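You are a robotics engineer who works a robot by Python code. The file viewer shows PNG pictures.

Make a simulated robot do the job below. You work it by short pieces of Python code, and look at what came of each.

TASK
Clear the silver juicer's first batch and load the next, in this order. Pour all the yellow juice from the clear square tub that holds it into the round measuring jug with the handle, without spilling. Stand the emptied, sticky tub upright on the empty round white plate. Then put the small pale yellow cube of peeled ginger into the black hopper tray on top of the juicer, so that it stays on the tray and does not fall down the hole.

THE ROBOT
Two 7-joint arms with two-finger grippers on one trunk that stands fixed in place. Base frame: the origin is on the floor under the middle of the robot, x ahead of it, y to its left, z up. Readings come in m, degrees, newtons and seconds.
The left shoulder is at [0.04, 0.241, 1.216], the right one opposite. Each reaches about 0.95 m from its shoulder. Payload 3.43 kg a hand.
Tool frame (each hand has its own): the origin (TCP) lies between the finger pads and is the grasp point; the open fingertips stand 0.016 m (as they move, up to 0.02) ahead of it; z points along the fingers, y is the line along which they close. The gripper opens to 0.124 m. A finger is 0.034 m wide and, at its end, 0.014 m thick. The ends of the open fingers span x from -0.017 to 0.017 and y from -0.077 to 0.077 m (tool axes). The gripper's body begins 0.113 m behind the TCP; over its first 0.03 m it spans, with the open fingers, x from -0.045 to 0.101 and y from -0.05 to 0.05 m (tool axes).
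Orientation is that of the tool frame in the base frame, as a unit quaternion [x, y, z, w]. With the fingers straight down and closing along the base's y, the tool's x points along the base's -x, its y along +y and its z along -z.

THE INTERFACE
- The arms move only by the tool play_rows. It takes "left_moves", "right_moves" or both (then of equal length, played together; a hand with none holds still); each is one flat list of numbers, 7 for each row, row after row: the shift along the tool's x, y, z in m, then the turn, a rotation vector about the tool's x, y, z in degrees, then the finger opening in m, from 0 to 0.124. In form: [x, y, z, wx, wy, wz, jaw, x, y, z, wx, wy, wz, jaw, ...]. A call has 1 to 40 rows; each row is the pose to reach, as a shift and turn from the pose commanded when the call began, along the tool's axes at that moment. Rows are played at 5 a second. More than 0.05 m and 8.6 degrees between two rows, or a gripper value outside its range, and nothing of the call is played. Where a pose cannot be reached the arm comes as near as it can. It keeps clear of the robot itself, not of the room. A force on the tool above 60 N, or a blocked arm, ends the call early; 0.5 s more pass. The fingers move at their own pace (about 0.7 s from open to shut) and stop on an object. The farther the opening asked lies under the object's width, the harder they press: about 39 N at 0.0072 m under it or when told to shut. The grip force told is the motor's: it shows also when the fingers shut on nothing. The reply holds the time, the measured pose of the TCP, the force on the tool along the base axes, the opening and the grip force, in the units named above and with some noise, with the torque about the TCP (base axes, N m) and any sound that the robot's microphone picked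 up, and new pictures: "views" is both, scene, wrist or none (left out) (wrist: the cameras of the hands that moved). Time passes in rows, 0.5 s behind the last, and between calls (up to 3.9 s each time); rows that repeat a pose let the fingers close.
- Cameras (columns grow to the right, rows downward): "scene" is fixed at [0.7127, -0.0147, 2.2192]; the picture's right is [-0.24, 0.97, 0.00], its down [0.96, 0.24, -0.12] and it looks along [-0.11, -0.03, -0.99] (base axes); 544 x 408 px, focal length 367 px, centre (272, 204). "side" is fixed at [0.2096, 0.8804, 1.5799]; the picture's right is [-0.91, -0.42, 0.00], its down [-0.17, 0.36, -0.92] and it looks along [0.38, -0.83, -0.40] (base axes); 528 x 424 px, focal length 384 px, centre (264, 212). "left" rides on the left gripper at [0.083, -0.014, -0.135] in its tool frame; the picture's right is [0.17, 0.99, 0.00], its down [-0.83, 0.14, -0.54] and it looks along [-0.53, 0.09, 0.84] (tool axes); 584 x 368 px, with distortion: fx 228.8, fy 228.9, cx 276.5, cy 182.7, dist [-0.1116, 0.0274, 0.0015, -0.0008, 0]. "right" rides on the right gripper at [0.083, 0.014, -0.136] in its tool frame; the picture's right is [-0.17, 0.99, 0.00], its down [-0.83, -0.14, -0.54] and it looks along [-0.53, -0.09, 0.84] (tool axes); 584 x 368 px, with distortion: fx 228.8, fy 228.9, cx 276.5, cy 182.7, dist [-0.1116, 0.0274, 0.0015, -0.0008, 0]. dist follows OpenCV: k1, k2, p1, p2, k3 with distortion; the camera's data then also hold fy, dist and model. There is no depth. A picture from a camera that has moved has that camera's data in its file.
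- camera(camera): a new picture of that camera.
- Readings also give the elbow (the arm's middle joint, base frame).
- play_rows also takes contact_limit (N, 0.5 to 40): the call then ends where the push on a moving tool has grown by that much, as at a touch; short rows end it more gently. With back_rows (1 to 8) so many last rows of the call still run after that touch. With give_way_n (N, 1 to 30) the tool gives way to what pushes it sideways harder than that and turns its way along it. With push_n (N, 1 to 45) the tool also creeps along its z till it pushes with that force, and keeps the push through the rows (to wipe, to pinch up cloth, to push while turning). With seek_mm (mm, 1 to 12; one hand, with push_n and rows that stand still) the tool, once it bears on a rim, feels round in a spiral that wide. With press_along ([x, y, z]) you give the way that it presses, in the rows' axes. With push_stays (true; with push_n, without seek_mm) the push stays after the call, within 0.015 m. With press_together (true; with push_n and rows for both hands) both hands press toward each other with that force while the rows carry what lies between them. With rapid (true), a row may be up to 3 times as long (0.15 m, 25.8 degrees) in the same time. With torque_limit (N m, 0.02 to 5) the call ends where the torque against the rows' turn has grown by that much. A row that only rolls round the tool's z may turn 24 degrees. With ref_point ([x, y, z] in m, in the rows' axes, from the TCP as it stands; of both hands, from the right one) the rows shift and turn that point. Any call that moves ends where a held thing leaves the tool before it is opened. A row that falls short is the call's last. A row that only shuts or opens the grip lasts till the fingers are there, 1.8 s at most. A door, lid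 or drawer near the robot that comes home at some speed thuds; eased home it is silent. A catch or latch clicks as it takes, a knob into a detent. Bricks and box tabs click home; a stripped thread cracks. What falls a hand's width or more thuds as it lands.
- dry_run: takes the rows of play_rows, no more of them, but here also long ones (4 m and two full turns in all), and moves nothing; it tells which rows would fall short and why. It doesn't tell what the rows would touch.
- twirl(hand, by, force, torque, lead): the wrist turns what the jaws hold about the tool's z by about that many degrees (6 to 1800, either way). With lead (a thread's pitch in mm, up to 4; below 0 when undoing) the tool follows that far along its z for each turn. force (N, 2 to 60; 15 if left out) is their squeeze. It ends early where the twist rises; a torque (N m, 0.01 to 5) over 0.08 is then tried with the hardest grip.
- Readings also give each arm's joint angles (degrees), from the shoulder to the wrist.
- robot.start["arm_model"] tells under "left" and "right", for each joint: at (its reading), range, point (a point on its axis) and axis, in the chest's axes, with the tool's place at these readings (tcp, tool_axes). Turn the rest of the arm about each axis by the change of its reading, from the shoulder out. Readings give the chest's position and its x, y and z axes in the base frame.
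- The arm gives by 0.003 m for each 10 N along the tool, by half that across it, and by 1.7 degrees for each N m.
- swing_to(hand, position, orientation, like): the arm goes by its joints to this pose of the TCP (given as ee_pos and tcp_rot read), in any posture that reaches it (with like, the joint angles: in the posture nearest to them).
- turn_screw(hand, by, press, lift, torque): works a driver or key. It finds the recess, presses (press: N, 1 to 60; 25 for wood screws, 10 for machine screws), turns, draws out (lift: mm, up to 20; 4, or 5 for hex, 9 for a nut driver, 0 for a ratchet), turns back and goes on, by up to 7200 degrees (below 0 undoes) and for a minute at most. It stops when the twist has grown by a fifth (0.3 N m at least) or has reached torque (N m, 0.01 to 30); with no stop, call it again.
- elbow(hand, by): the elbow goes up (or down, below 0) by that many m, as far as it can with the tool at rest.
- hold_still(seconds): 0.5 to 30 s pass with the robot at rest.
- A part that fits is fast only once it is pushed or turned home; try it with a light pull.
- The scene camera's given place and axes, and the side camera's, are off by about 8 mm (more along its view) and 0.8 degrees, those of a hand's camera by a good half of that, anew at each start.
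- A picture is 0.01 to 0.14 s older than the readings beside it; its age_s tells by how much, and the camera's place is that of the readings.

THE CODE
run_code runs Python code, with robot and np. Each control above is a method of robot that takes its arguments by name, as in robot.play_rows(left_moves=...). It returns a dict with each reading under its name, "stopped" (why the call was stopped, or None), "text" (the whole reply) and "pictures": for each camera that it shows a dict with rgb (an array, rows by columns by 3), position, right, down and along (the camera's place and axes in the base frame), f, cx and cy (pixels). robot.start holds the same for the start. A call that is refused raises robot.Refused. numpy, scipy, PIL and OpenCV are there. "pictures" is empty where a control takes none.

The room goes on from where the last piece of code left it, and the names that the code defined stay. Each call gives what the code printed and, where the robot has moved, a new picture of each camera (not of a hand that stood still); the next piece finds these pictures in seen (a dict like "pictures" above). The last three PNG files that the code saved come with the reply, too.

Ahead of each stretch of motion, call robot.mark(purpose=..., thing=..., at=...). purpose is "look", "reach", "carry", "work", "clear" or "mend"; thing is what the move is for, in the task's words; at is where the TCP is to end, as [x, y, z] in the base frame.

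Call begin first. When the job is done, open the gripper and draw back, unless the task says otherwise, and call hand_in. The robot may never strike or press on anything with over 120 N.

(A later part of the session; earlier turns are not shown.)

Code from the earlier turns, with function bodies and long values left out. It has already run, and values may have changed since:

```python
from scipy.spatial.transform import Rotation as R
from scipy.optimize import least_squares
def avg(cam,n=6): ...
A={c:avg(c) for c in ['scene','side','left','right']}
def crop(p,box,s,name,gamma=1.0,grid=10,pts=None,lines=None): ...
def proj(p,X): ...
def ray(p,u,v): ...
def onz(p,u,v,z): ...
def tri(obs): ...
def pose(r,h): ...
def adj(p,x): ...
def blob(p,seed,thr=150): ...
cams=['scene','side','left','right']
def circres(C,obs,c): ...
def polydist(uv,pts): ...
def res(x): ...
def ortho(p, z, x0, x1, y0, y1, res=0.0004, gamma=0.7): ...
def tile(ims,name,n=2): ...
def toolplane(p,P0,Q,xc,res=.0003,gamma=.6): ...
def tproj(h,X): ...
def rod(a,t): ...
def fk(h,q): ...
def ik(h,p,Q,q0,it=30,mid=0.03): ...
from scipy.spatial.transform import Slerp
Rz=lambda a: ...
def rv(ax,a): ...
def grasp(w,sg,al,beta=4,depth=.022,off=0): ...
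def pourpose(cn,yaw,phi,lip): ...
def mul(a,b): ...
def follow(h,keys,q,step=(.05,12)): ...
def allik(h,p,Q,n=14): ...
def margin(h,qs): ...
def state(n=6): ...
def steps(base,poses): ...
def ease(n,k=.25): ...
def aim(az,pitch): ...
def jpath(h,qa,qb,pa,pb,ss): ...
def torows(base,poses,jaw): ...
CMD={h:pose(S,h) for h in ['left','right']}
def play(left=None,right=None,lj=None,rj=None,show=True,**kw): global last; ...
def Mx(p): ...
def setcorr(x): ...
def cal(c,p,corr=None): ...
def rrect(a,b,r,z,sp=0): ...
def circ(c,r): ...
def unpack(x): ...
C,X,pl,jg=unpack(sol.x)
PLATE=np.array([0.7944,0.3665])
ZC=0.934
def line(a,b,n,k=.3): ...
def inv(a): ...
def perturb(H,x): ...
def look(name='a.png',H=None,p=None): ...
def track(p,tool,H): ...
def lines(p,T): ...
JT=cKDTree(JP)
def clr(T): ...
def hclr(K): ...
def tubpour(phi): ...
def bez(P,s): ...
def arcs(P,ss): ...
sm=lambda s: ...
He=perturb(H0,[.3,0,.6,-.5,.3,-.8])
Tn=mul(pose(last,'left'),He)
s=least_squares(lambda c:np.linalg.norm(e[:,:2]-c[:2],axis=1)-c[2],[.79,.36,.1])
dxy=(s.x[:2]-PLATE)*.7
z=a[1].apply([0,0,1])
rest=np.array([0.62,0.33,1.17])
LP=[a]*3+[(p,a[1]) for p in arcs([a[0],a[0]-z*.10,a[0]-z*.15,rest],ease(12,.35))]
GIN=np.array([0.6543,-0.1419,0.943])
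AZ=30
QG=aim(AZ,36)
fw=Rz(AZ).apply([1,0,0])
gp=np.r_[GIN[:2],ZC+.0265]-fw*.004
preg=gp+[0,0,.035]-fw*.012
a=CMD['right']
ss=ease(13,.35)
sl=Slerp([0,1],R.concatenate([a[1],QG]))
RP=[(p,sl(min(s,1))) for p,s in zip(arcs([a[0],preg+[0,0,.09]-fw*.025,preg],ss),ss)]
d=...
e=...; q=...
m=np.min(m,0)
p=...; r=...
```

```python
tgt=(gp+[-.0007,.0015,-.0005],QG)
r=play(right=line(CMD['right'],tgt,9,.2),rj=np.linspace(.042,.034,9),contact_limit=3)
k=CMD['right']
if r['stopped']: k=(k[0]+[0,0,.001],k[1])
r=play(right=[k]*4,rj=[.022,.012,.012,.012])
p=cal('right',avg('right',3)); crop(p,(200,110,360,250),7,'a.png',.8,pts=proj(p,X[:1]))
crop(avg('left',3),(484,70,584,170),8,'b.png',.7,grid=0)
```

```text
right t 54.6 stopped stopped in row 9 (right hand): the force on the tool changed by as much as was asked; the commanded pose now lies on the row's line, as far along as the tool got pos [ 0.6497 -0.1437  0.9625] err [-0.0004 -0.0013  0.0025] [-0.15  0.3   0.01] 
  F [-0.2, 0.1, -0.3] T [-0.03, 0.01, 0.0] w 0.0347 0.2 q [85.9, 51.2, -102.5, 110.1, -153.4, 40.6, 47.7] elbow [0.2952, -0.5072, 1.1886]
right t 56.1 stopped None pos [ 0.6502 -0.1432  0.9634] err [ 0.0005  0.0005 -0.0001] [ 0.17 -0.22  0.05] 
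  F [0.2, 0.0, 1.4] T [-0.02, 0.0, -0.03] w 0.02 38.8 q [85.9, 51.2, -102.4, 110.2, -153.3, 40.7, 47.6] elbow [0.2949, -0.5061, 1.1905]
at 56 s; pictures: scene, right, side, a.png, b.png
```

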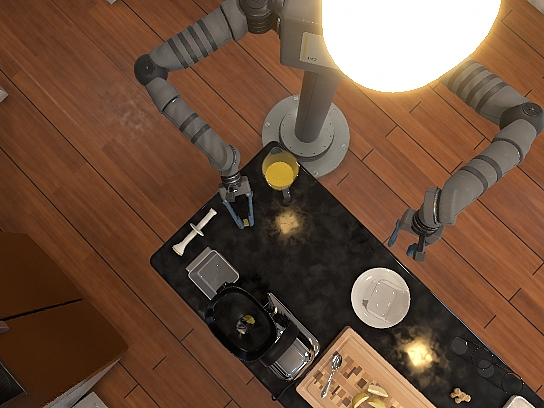

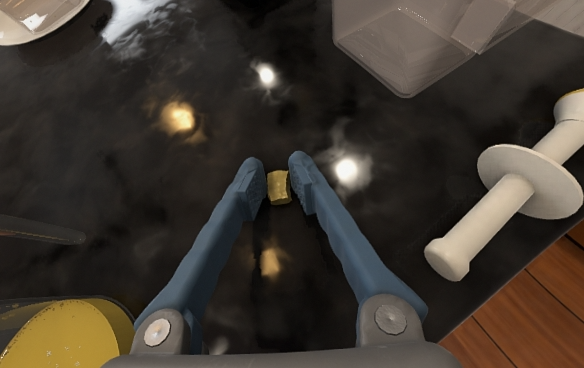

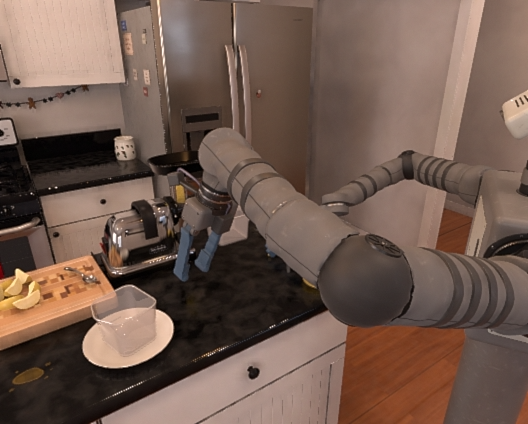

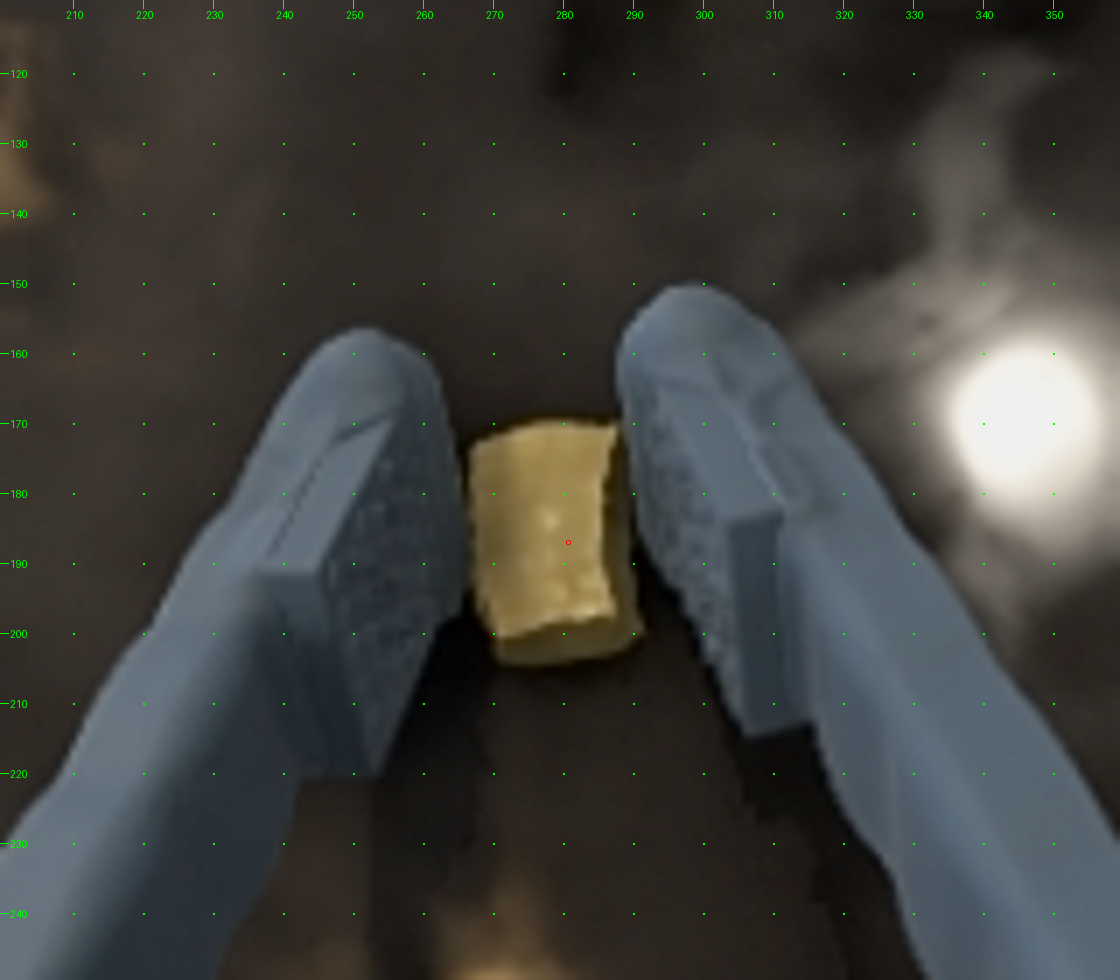

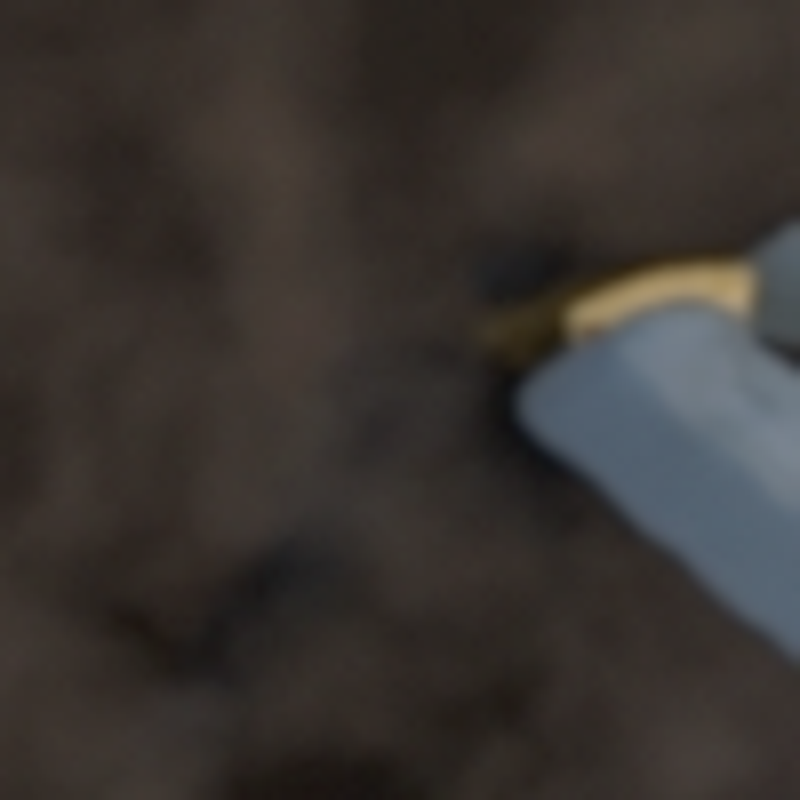

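```python
zpick=last['right_ee_pos'][2]
hole=tri([(C['scene'],245.2,324),(C['right'],318.5,293.3)]); print(hole)
rimobs={'scene':np.array([(205,317),(207,305),(213,295),(233,286),(245,290),(258,302),(270,317),(276,332),(272,346),(262,357),(249,360.5),(236,356),(222,344),(210,329)]),
'right':np.array([(280,303),(286,310),(297,314),(312,316.7),(330,318),(344,312),(351.3,303),(346,296),(286,293.5),(299,287.5)]),
'side':np.array([(148,160),(156,156.5),(170,153),(185,151),(200,150.5),(209,152.5),(212.5,155.5),(196,160.5),(180,164),(164,165.7)])}
flobs={'scene':np.array([(213,311),(216,302),(225,293.5),(236,292),(247,297),(258,307),(267,320),(270,332),(267,343),(258,350),(249,351),(238,346),(226,335),(216,322)]),
'right':np.array([(288.5,297),(296,302),(308,305.5),(320,306.5),(332,305),(341.5,298)])}
def sup(x):
    t=np.linspace(0,2*np.pi,241); c,s=np.cos(t),np.sin(t); e=2/x[6]
    return x[:3]+Rz(x[5]).apply(np.c_[x[3]*np.sign(c)*abs(c)**e,x[4]*np.sign(s)*abs(s)**e,0*t])
def fit(obs,x0): return least_squares(lambda x:np.concatenate([polydist(proj(C[c],sup(x)),o) for c,o in obs.items()]),x0,x_scale=[.01]*5+[10,1],loss='soft_l1')
fr=fit(rimobs,[.925,-.06,1.25,.1,.075,59,2.5]); ff=fit(flobs,[.925,-.06,1.22,.085,.06,59,2.5]); print(fr.x,fr.fun.std(),ff.x,ff.fun.std())
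```

```text
(array([ 0.9327, -0.0515,  1.2163]), [array([-0.2, -0. ]), array([ 0.2, -0. ])])
[ 0.9253 -0.0629  1.2521  0.0992  0.0698 57.93    2.6656] 0.46962345792127375 [ 0.9258 -0.0618  1.2241  0.0859  0.0562 58.2594  2.3993] 0.5267609868380684
at 56 s; pictures: none, as the robot has not moved
```

```python
HOLE=hole[0]; spot=HOLE[:2]-.063*np.array([np.cos(np.radians(58)),np.sin(np.radians(58))]); fw2=Rz(12).apply([1,0,0])
QP=rv(fw2,-4)*aim(12,35); print('left finger is lower by',(QP.apply([0,.02,0])-QP.apply([0,-.02,0]))[2])
place=np.r_[spot,1.221+zpick-ZC]-fw2*.004; hov=place+[-.002,0,.032]; QH=rv(fw2,-3)*aim(12,31)
a=CMD['right']; ss=ease(22,.33); sl=Slerp([0,1],R.concatenate([a[1],QH]))
RP=[(p,sl(sm((s-.25)/.6))) for p,s in zip(arcs([a[0],a[0]+[0,0,.2],[.72,-.135,1.36],hov+[-.03,-.004,.085],hov],ss),ss)]
for k in RP: print(k[0].round(3),round(hclr(k),3))
d=robot.dry_run(right_moves=torows(a,RP+[(place,QP)],.012))['text']; print(d,steps(a,RP))
if 'every row' in d and all(k[0][2]>1.298 for k in RP if .79<k[0][0]<.86):
    robot.mark(purpose='carry',thing='cube of peeled ginger to the hopper tray',at=[float(v) for v in place])
    r=play(right=RP)
    R3=avg('right',5); p=cal('right',R3); S3=r
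    crop(p,(130,50,400,290),4,'a.png',.5,pts=proj(p,np.array([HOLE,np.r_[spot,1.221]])),lines=[proj(p,sup(fr.x)),proj(p,sup(ff.x))],grid=20)
```

```text
left finger is lower by 0.002790258949765011
[ 0.65  -0.144  0.967] 0.049
[ 0.65  -0.144  0.977] 0.049
[ 0.65  -0.144  0.993] 0.05
[ 0.651 -0.143  1.015] 0.05
[ 0.654 -0.143  1.04 ] 0.051
[ 0.657 -0.143  1.069] 0.056
[ 0.663 -0.142  1.1  ] 0.074
[ 0.67  -0.141  1.13 ] 0.099
[ 0.678 -0.14   1.16 ] 0.124
[ 0.689 -0.138  1.19 ] 0.151
[ 0.701 -0.136  1.218] 0.177
[ 0.717 -0.134  1.246] 0.204
[ 0.735 -0.131  1.271] 0.231
[ 0.756 -0.128  1.294] 0.257
[ 0.781 -0.124  1.313] 0.282
[ 0.809 -0.119  1.325] 0.3
[ 0.837 -0.115  1.327] 0.313
[ 0.861 -0.111  1.32 ] 0.318
[ 0.878 -0.108  1.307] 0.316
[ 0.888 -0.106  1.295] 0.31
[ 0.892 -0.106  1.286] 0.305
[ 0.893 -0.106  1.282] 0.303
every row is in reach (np.float64(0.03135126938412667), np.float64(2.7981737688449897))
right t 61.0 stopped None pos [ 0.8935 -0.1077  1.2831] err [ 0.0001 -0.002   0.0007] [ 0.02 -0.16  0.04] 
  F [-0.7, 0.4, 0.4] T [-0.01, -0.02, 0.0] w 0.02 39.1 q [108.0, 10.1, -94.4, 38.4, -114.9, 55.3, 7.3] elbow [0.3874, -0.2742, 1.3255]
at 61 s; pictures: scene, right, side, a.png
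```

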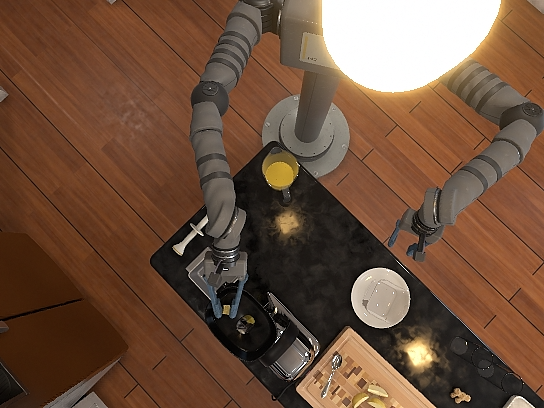

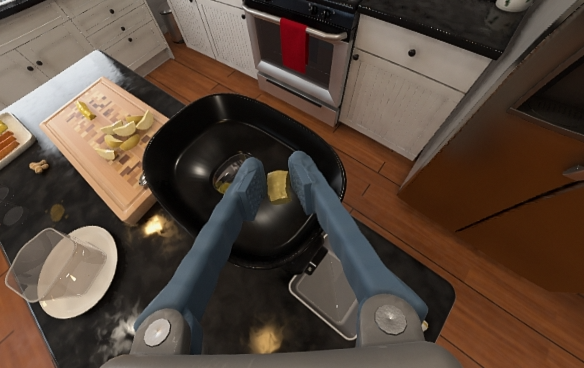

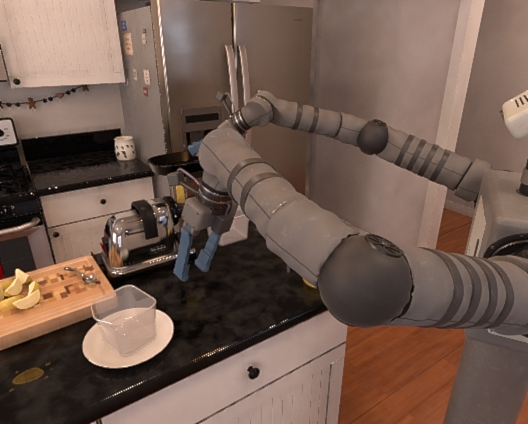

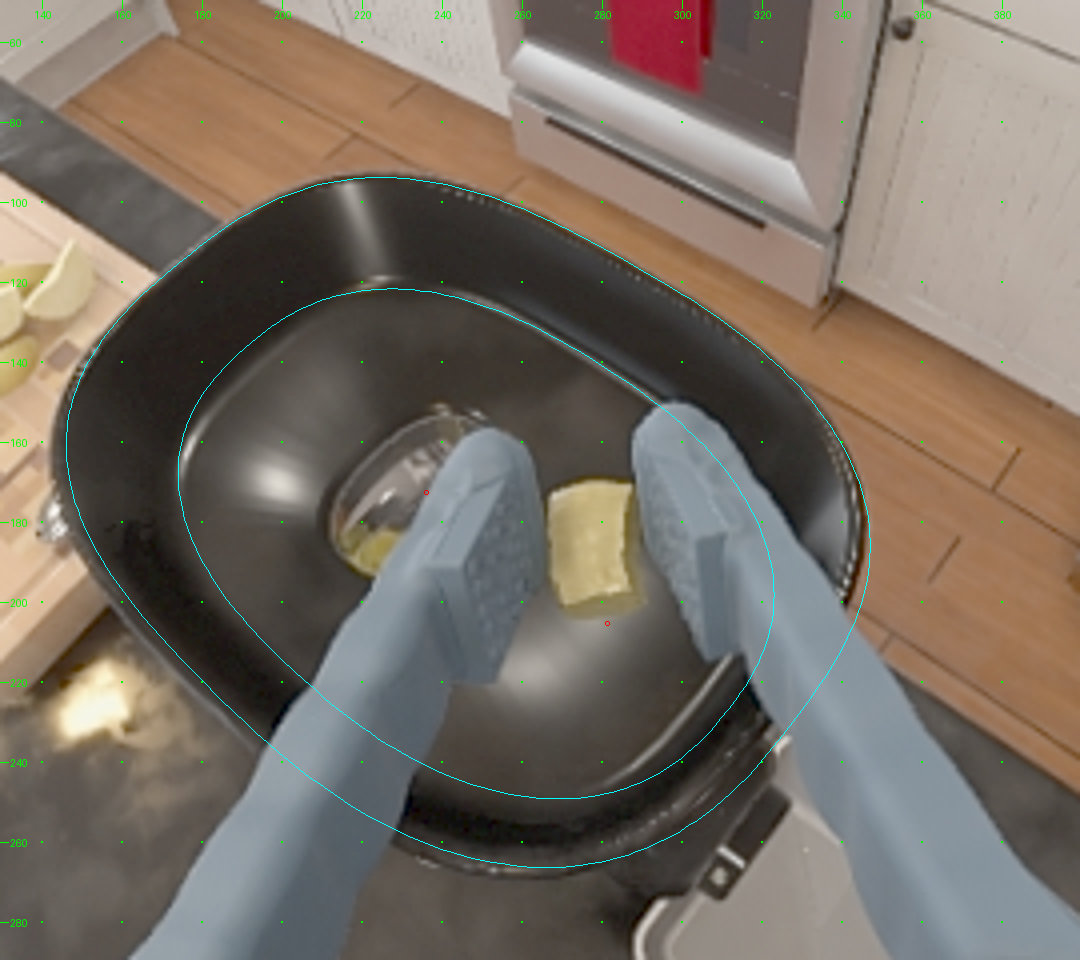

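```python
a=CMD['right']; sl=Slerp([0,1],R.concatenate([a[1],QP])); dxy=place[:2]+[.0005,.0035]-a[0][:2]
ds=(.004,.009,.014,.019,.023,.026,.028,.03,.032,.034,.036,.038,.04,.042)
r=play(right=[(a[0]+np.r_[dxy*min(1,d/.02),-d],sl(min(1,d/.024))) for d in ds],contact_limit=2.5)
p=cal('right',avg('right',3))
crop(p,(130,30,400,270),4,'a.png',.5,pts=proj(p,np.array([HOLE,np.r_[spot,1.221]])),grid=0)
print('floor z',r['right_ee_pos'][2]-(zpick-ZC))
```

```text
right t 63.8 stopped stopped in row 12 (right hand): the force on the tool changed by as much as was asked; the commanded pose now lies on the row's line, as far along as the tool got pos [ 0.8954 -0.1047  1.2504] err [-0.0005 -0.0025  0.01  ] [ 0.46 -0.03  0.02] 
  F [0.5, 0.2, 0.9] T [0.02, -0.01, -0.01] w 0.02 38.5 q [106.2, 7.1, -94.7, 33.2, -112.9, 57.8, 2.6] elbow [0.3916, -0.2542, 1.3158]
floor z 1.221
at 64 s; pictures: scene, right, side, a.png
```

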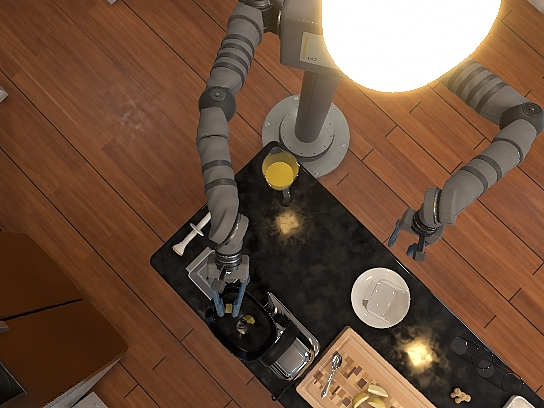

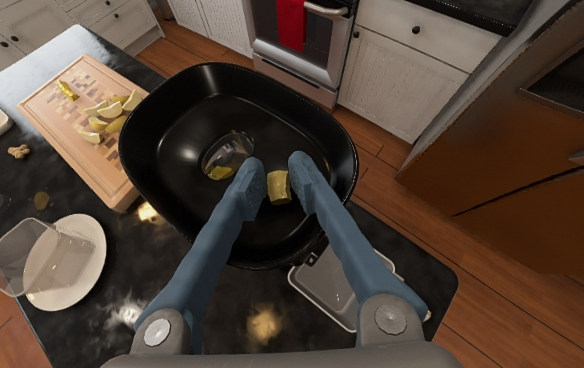

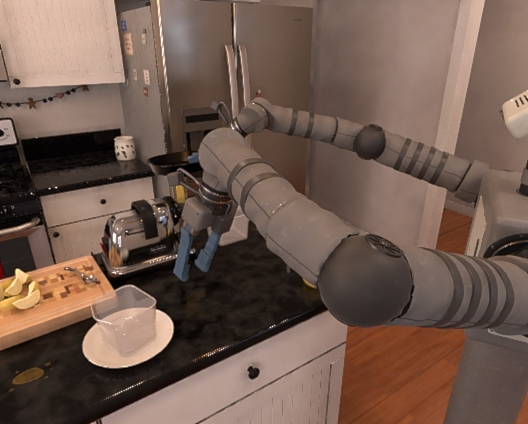

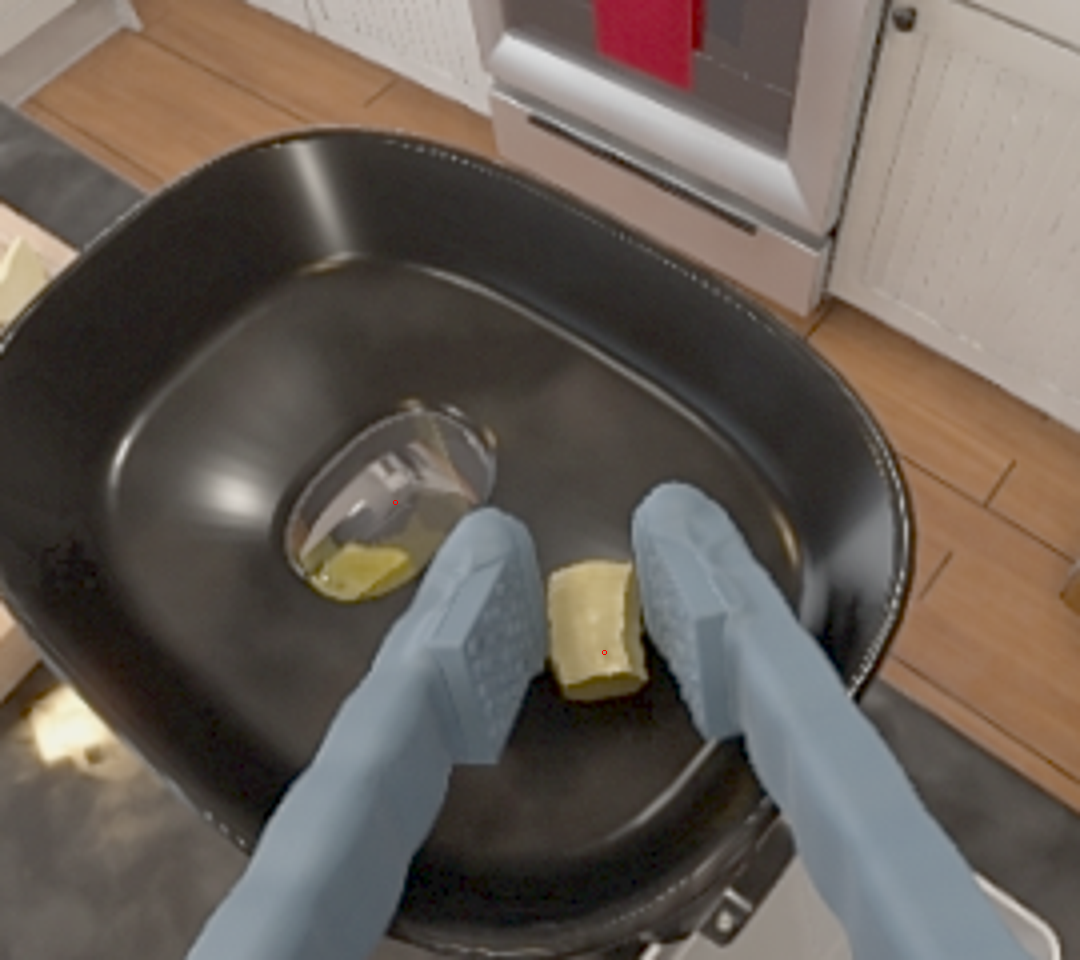

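```python
a=CMD['right']; end=np.array([0.70,-0.19,1.33]); ss=ease(13,.4); sl=Slerp([0,1],R.concatenate([a[1],aim(10,32)]))
RP=[a]*4+[(p,sl(sm(s*4))) for p,s in zip(arcs([a[0],a[0]+[-.015,-.003,.06],a[0]+[-.06,-.013,.09],end],ss),ss)]
jw=[.019,.025,.031,.031,.031,.031,.034]+list(np.linspace(.038,.08,10))
print([k[0].round(3).tolist() for k in RP[4:10]])
d=robot.dry_run(right_moves=torows(a,RP,jw))['text']; print(d)
if 'every row' in d:
    robot.mark(purpose='clear',thing='cube of peeled ginger on the hopper tray',at=[float(v) for v in end])
    r=play(right=RP,rj=jw); print([l for l in r['text'].split('\n') if 'sound' in l or 'heard' in l])
    E={c:avg(c,4) for c in cams}
    tile([crop(A['scene'],(140,130,430,408),3,'t.jpg',.7,grid=0),crop(E['scene'],(140,130,430,408),3,'t.jpg',.7,grid=0)],'a.png')
    crop(E['right'],(0,0,400,368),3,'b.png',.6,grid=0)
    crop(E['side'],(50,250,210,390),5,'c.png',1,grid=0)
```

```text
[[0.894, -0.105, 1.254], [0.891, -0.106, 1.266], [0.883, -0.108, 1.282], [0.868, -0.112, 1.3], [0.847, -0.12, 1.314], [0.824, -0.129, 1.324]]
every row is in reach
right t 68.2 stopped None pos [ 0.7012 -0.1887  1.3302] err [0.0012 0.0013 0.0002] [-0.42  0.1  -0.26] 
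  F [-0.2, -0.2, 0.0] T [0.01, -0.04, -0.01] w 0.0805 0.0 q [124.2, 42.5, -98.5, 95.2, -125.8, 72.3, 30.3] elbow [0.2828, -0.4672, 1.3728]
[]
at 68 s; pictures: scene, right, side, a.png, b.png, c.png
```

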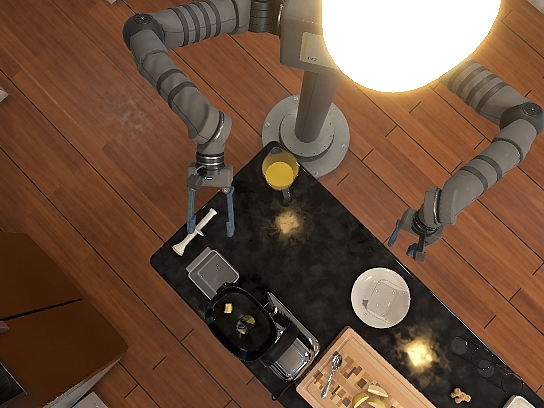

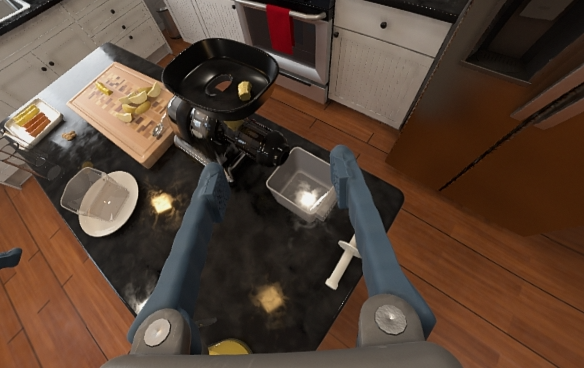

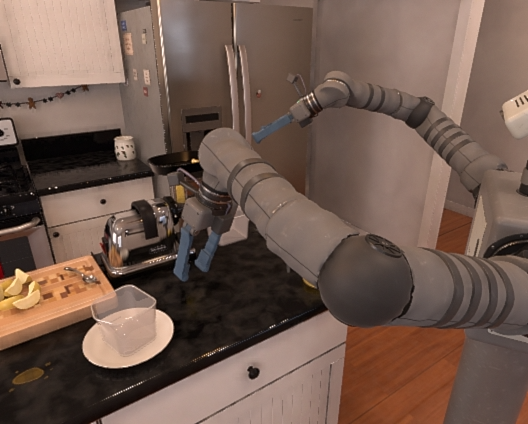

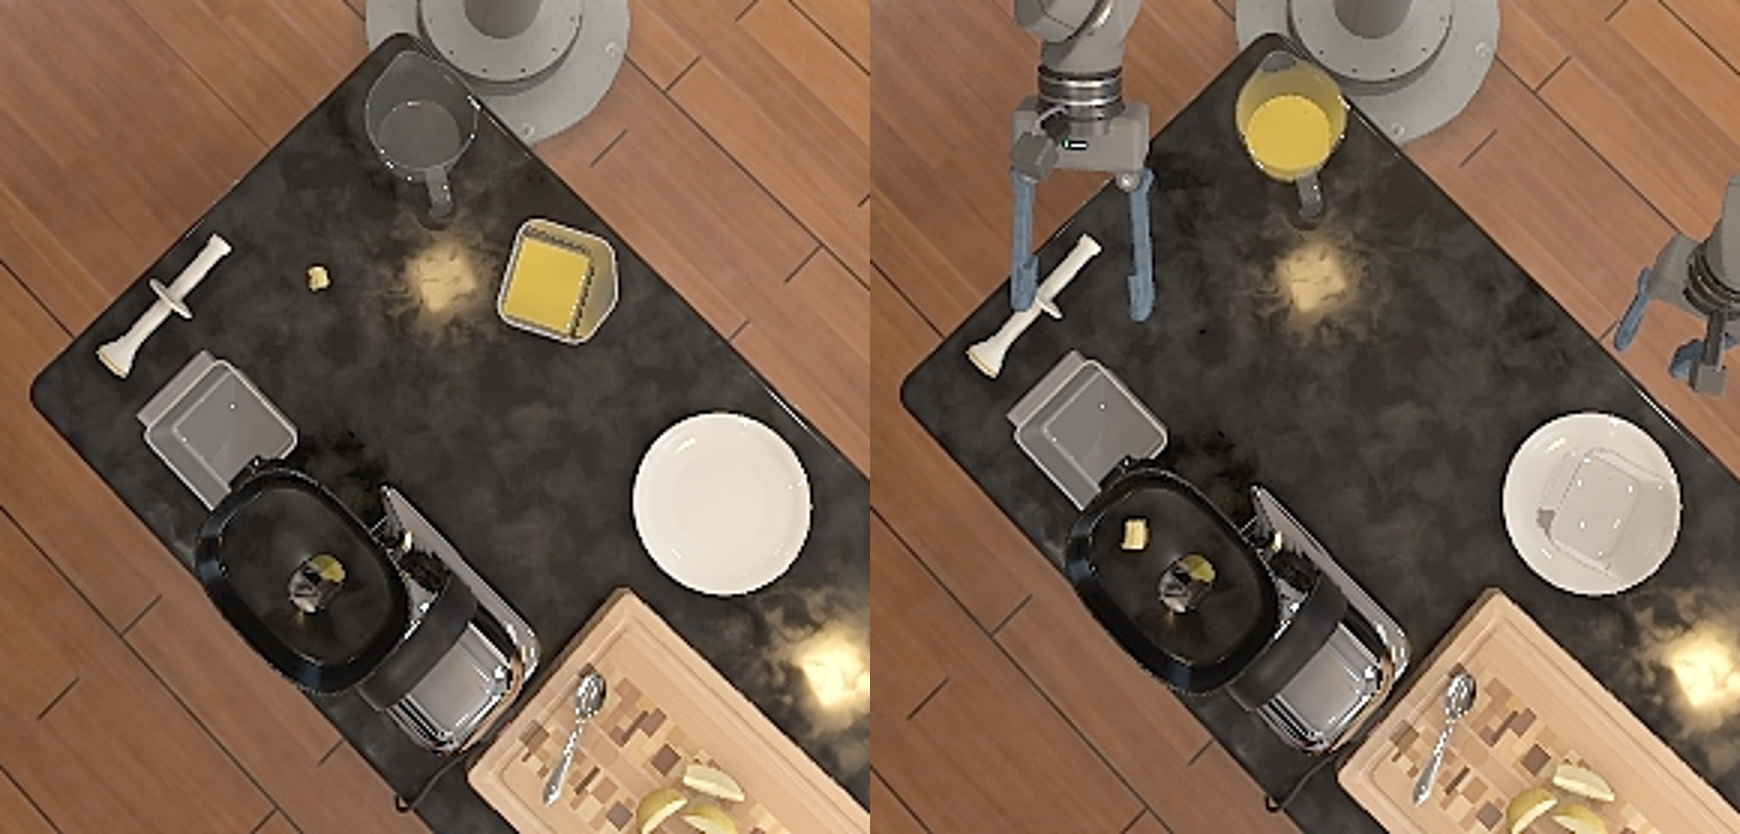

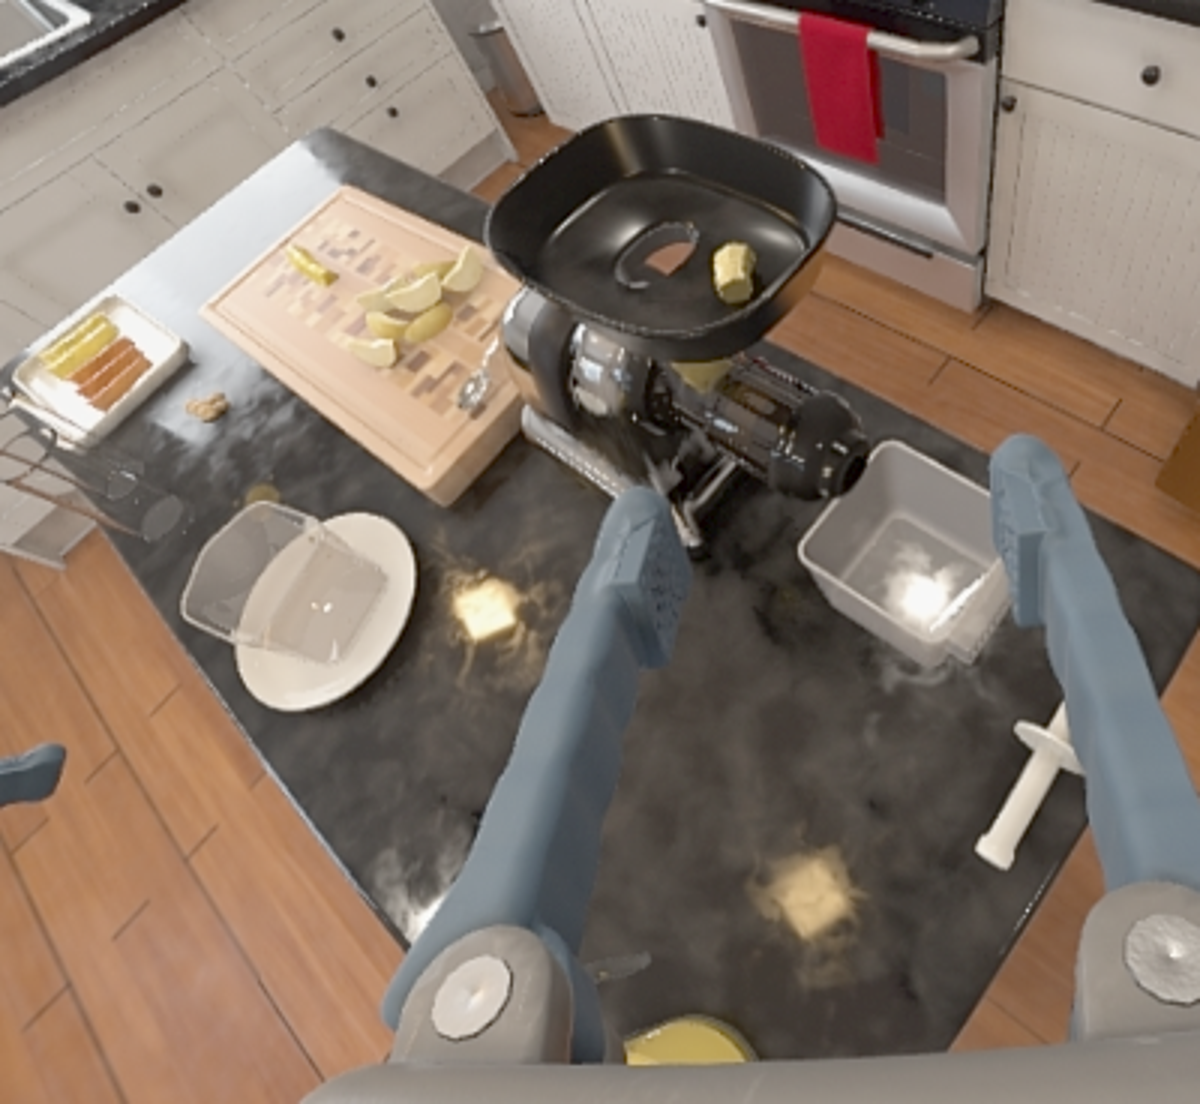

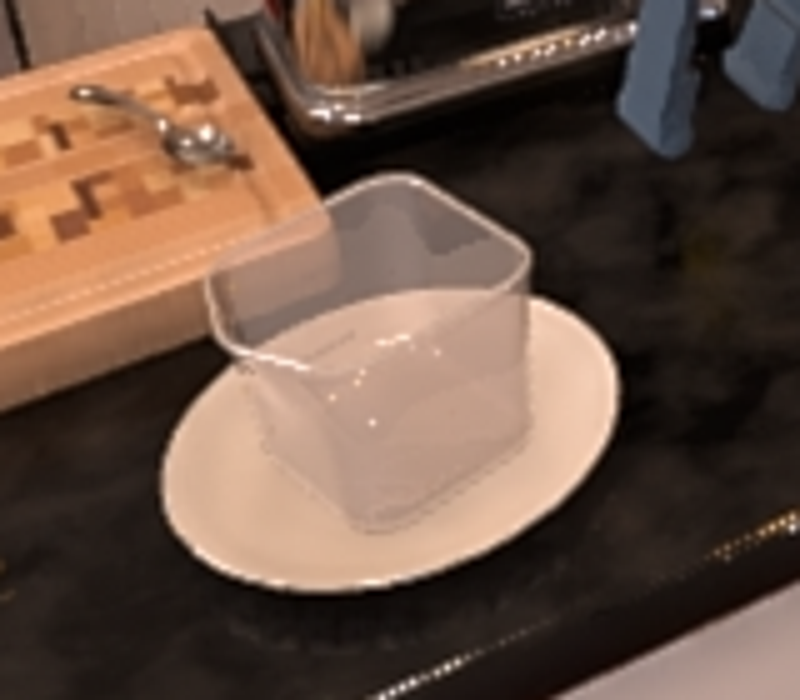

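```python
def cen(p):
    a=p['rgb'][75:108,232:260].astype(float); m=(a[...,0]>110)&(a[...,0]-a[...,2]>45)&(a[...,1]>.8*a[...,0]); v,u=np.nonzero(m); return u.mean()+232,v.mean()+75
c0=cen(E['right']); robot.hold_still(seconds=3); F={c:avg(c,6) for c in cams}; print(c0,cen(F['right']))
print(tri([(cal('right',F['right']),*cen(F['right'])),(cal('scene',F['scene']),228,308)]))
crop(F['scene'],(345,262,417,334),12,'a.png',1.6,grid=0)
crop(F['left'],(175,0,335,120),6,'b.png',1.3,grid=0)
crop(F['right'],(50,155,150,245),9,'c.png',1,grid=0)
```

```text
(np.float64(242.57142857142858), np.float64(87.58823529411765)) (np.float64(242.27433628318585), np.float64(86.94690265486726))
(array([ 0.8986, -0.104 ,  1.2394]), [array([ 0.2, -0.2]), array([ 0.2, -0. ])])
at 71 s; pictures: scene, side, a.png, b.png, c.png
```

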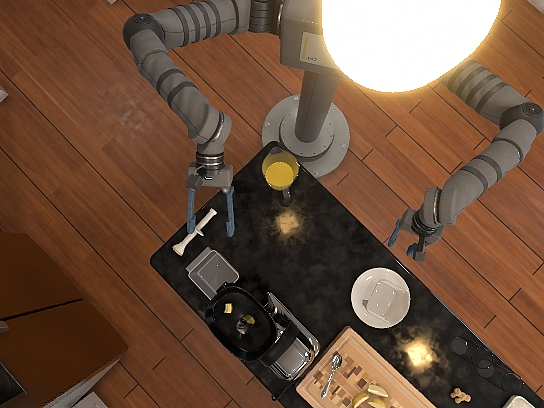

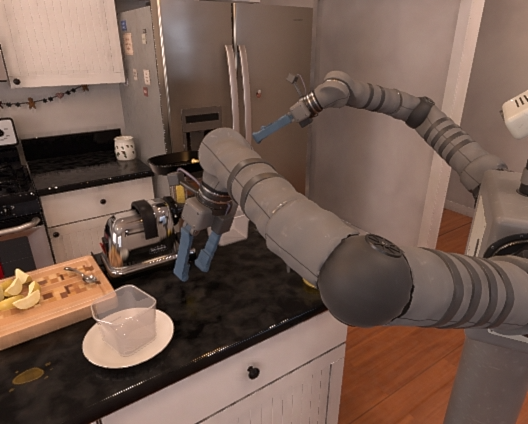

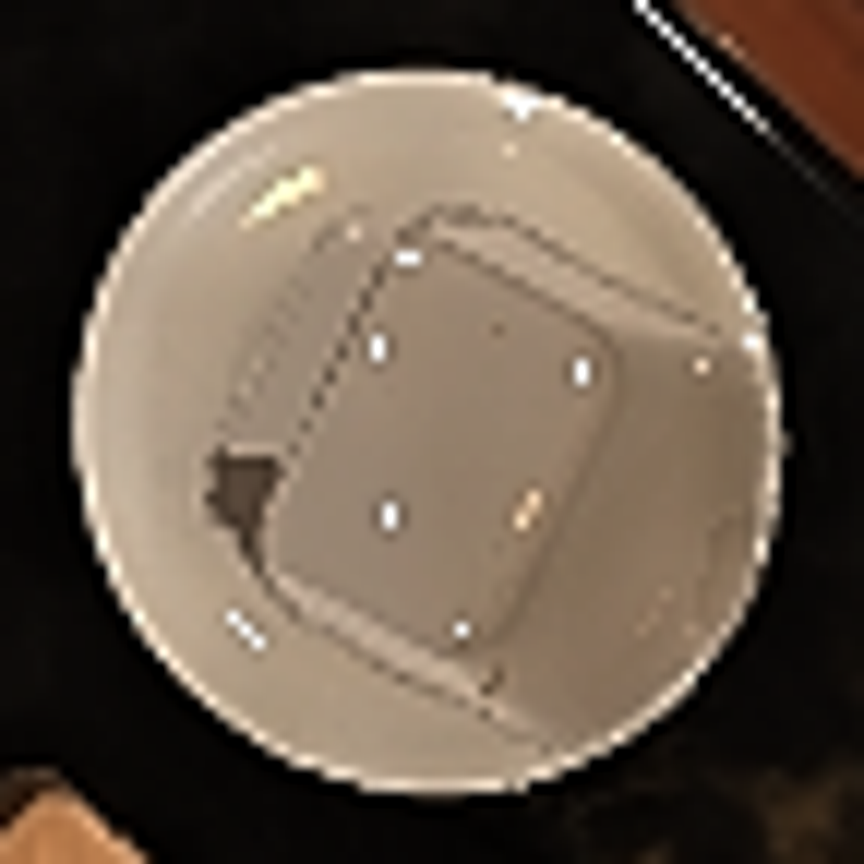

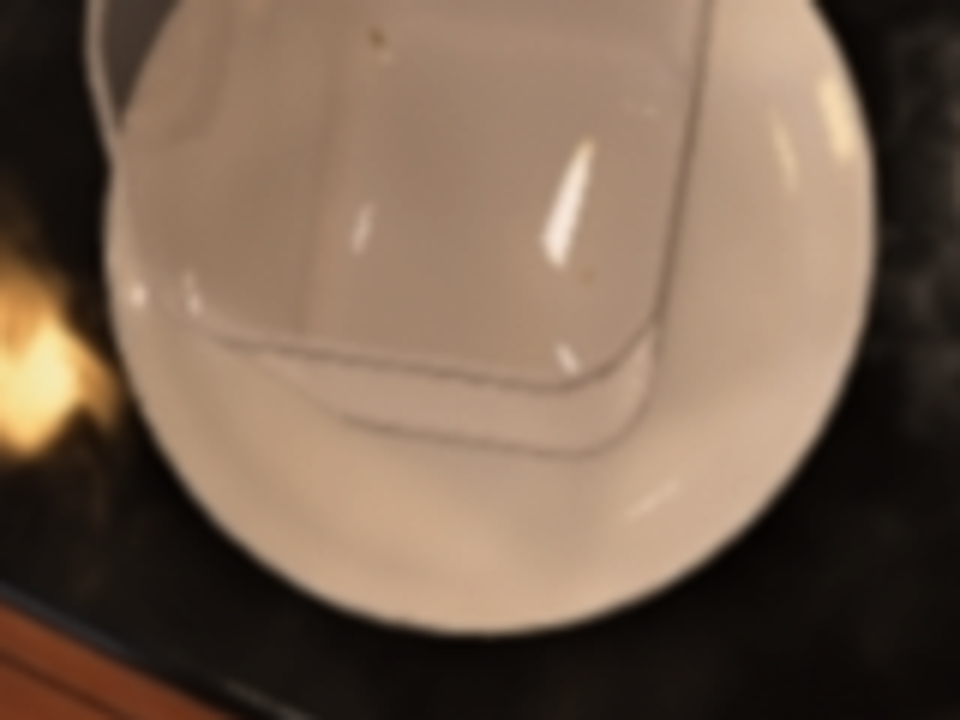

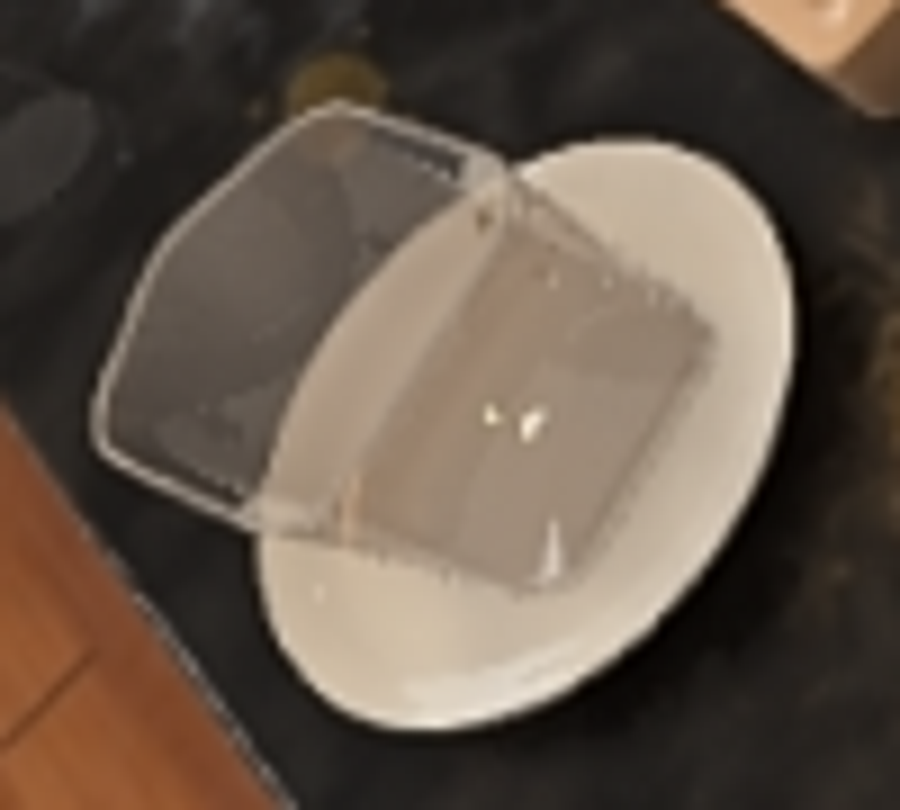

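```python
def cs(p):
    a=p['rgb'][298:318,218:237].astype(float); w=np.clip(a[...,0]-60,0,None); v,u=np.mgrid[298:318,218:237]; return (u*w).sum()/w.sum(),(v*w).sum()/w.sum()
print(cs(E['scene']),cs(F['scene']))
for Z in (E,F): print(tri([(cal('right',Z['right']),*cen(Z['right'])),(cal('scene',Z['scene']),*cs(Z['scene']))])[0])
tile([crop(Z['right'],(190,45,290,125),6,'t.jpg',.6,grid=0) for Z in (E,F)],'a.png')
```

```text
(np.float64(228.03441966838193), np.float64(308.0745568896512)) (np.float64(228.03401282638572), np.float64(308.07764544205224))
[ 0.899  -0.104   1.2383]
[ 0.8988 -0.1039  1.2392]
at 71 s; pictures: a.png
```

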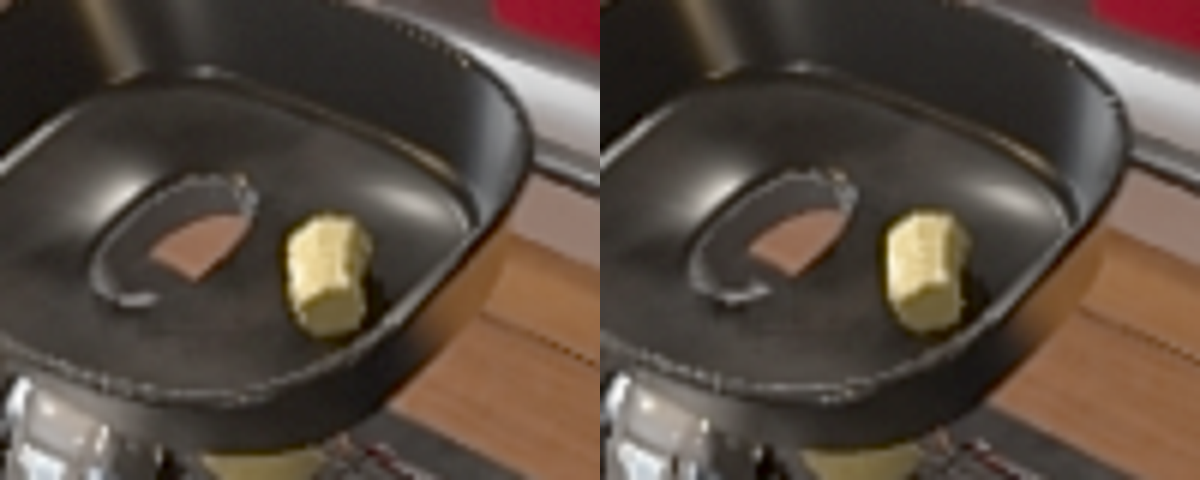

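Request:
hand_in()

```text
Handed in.
```

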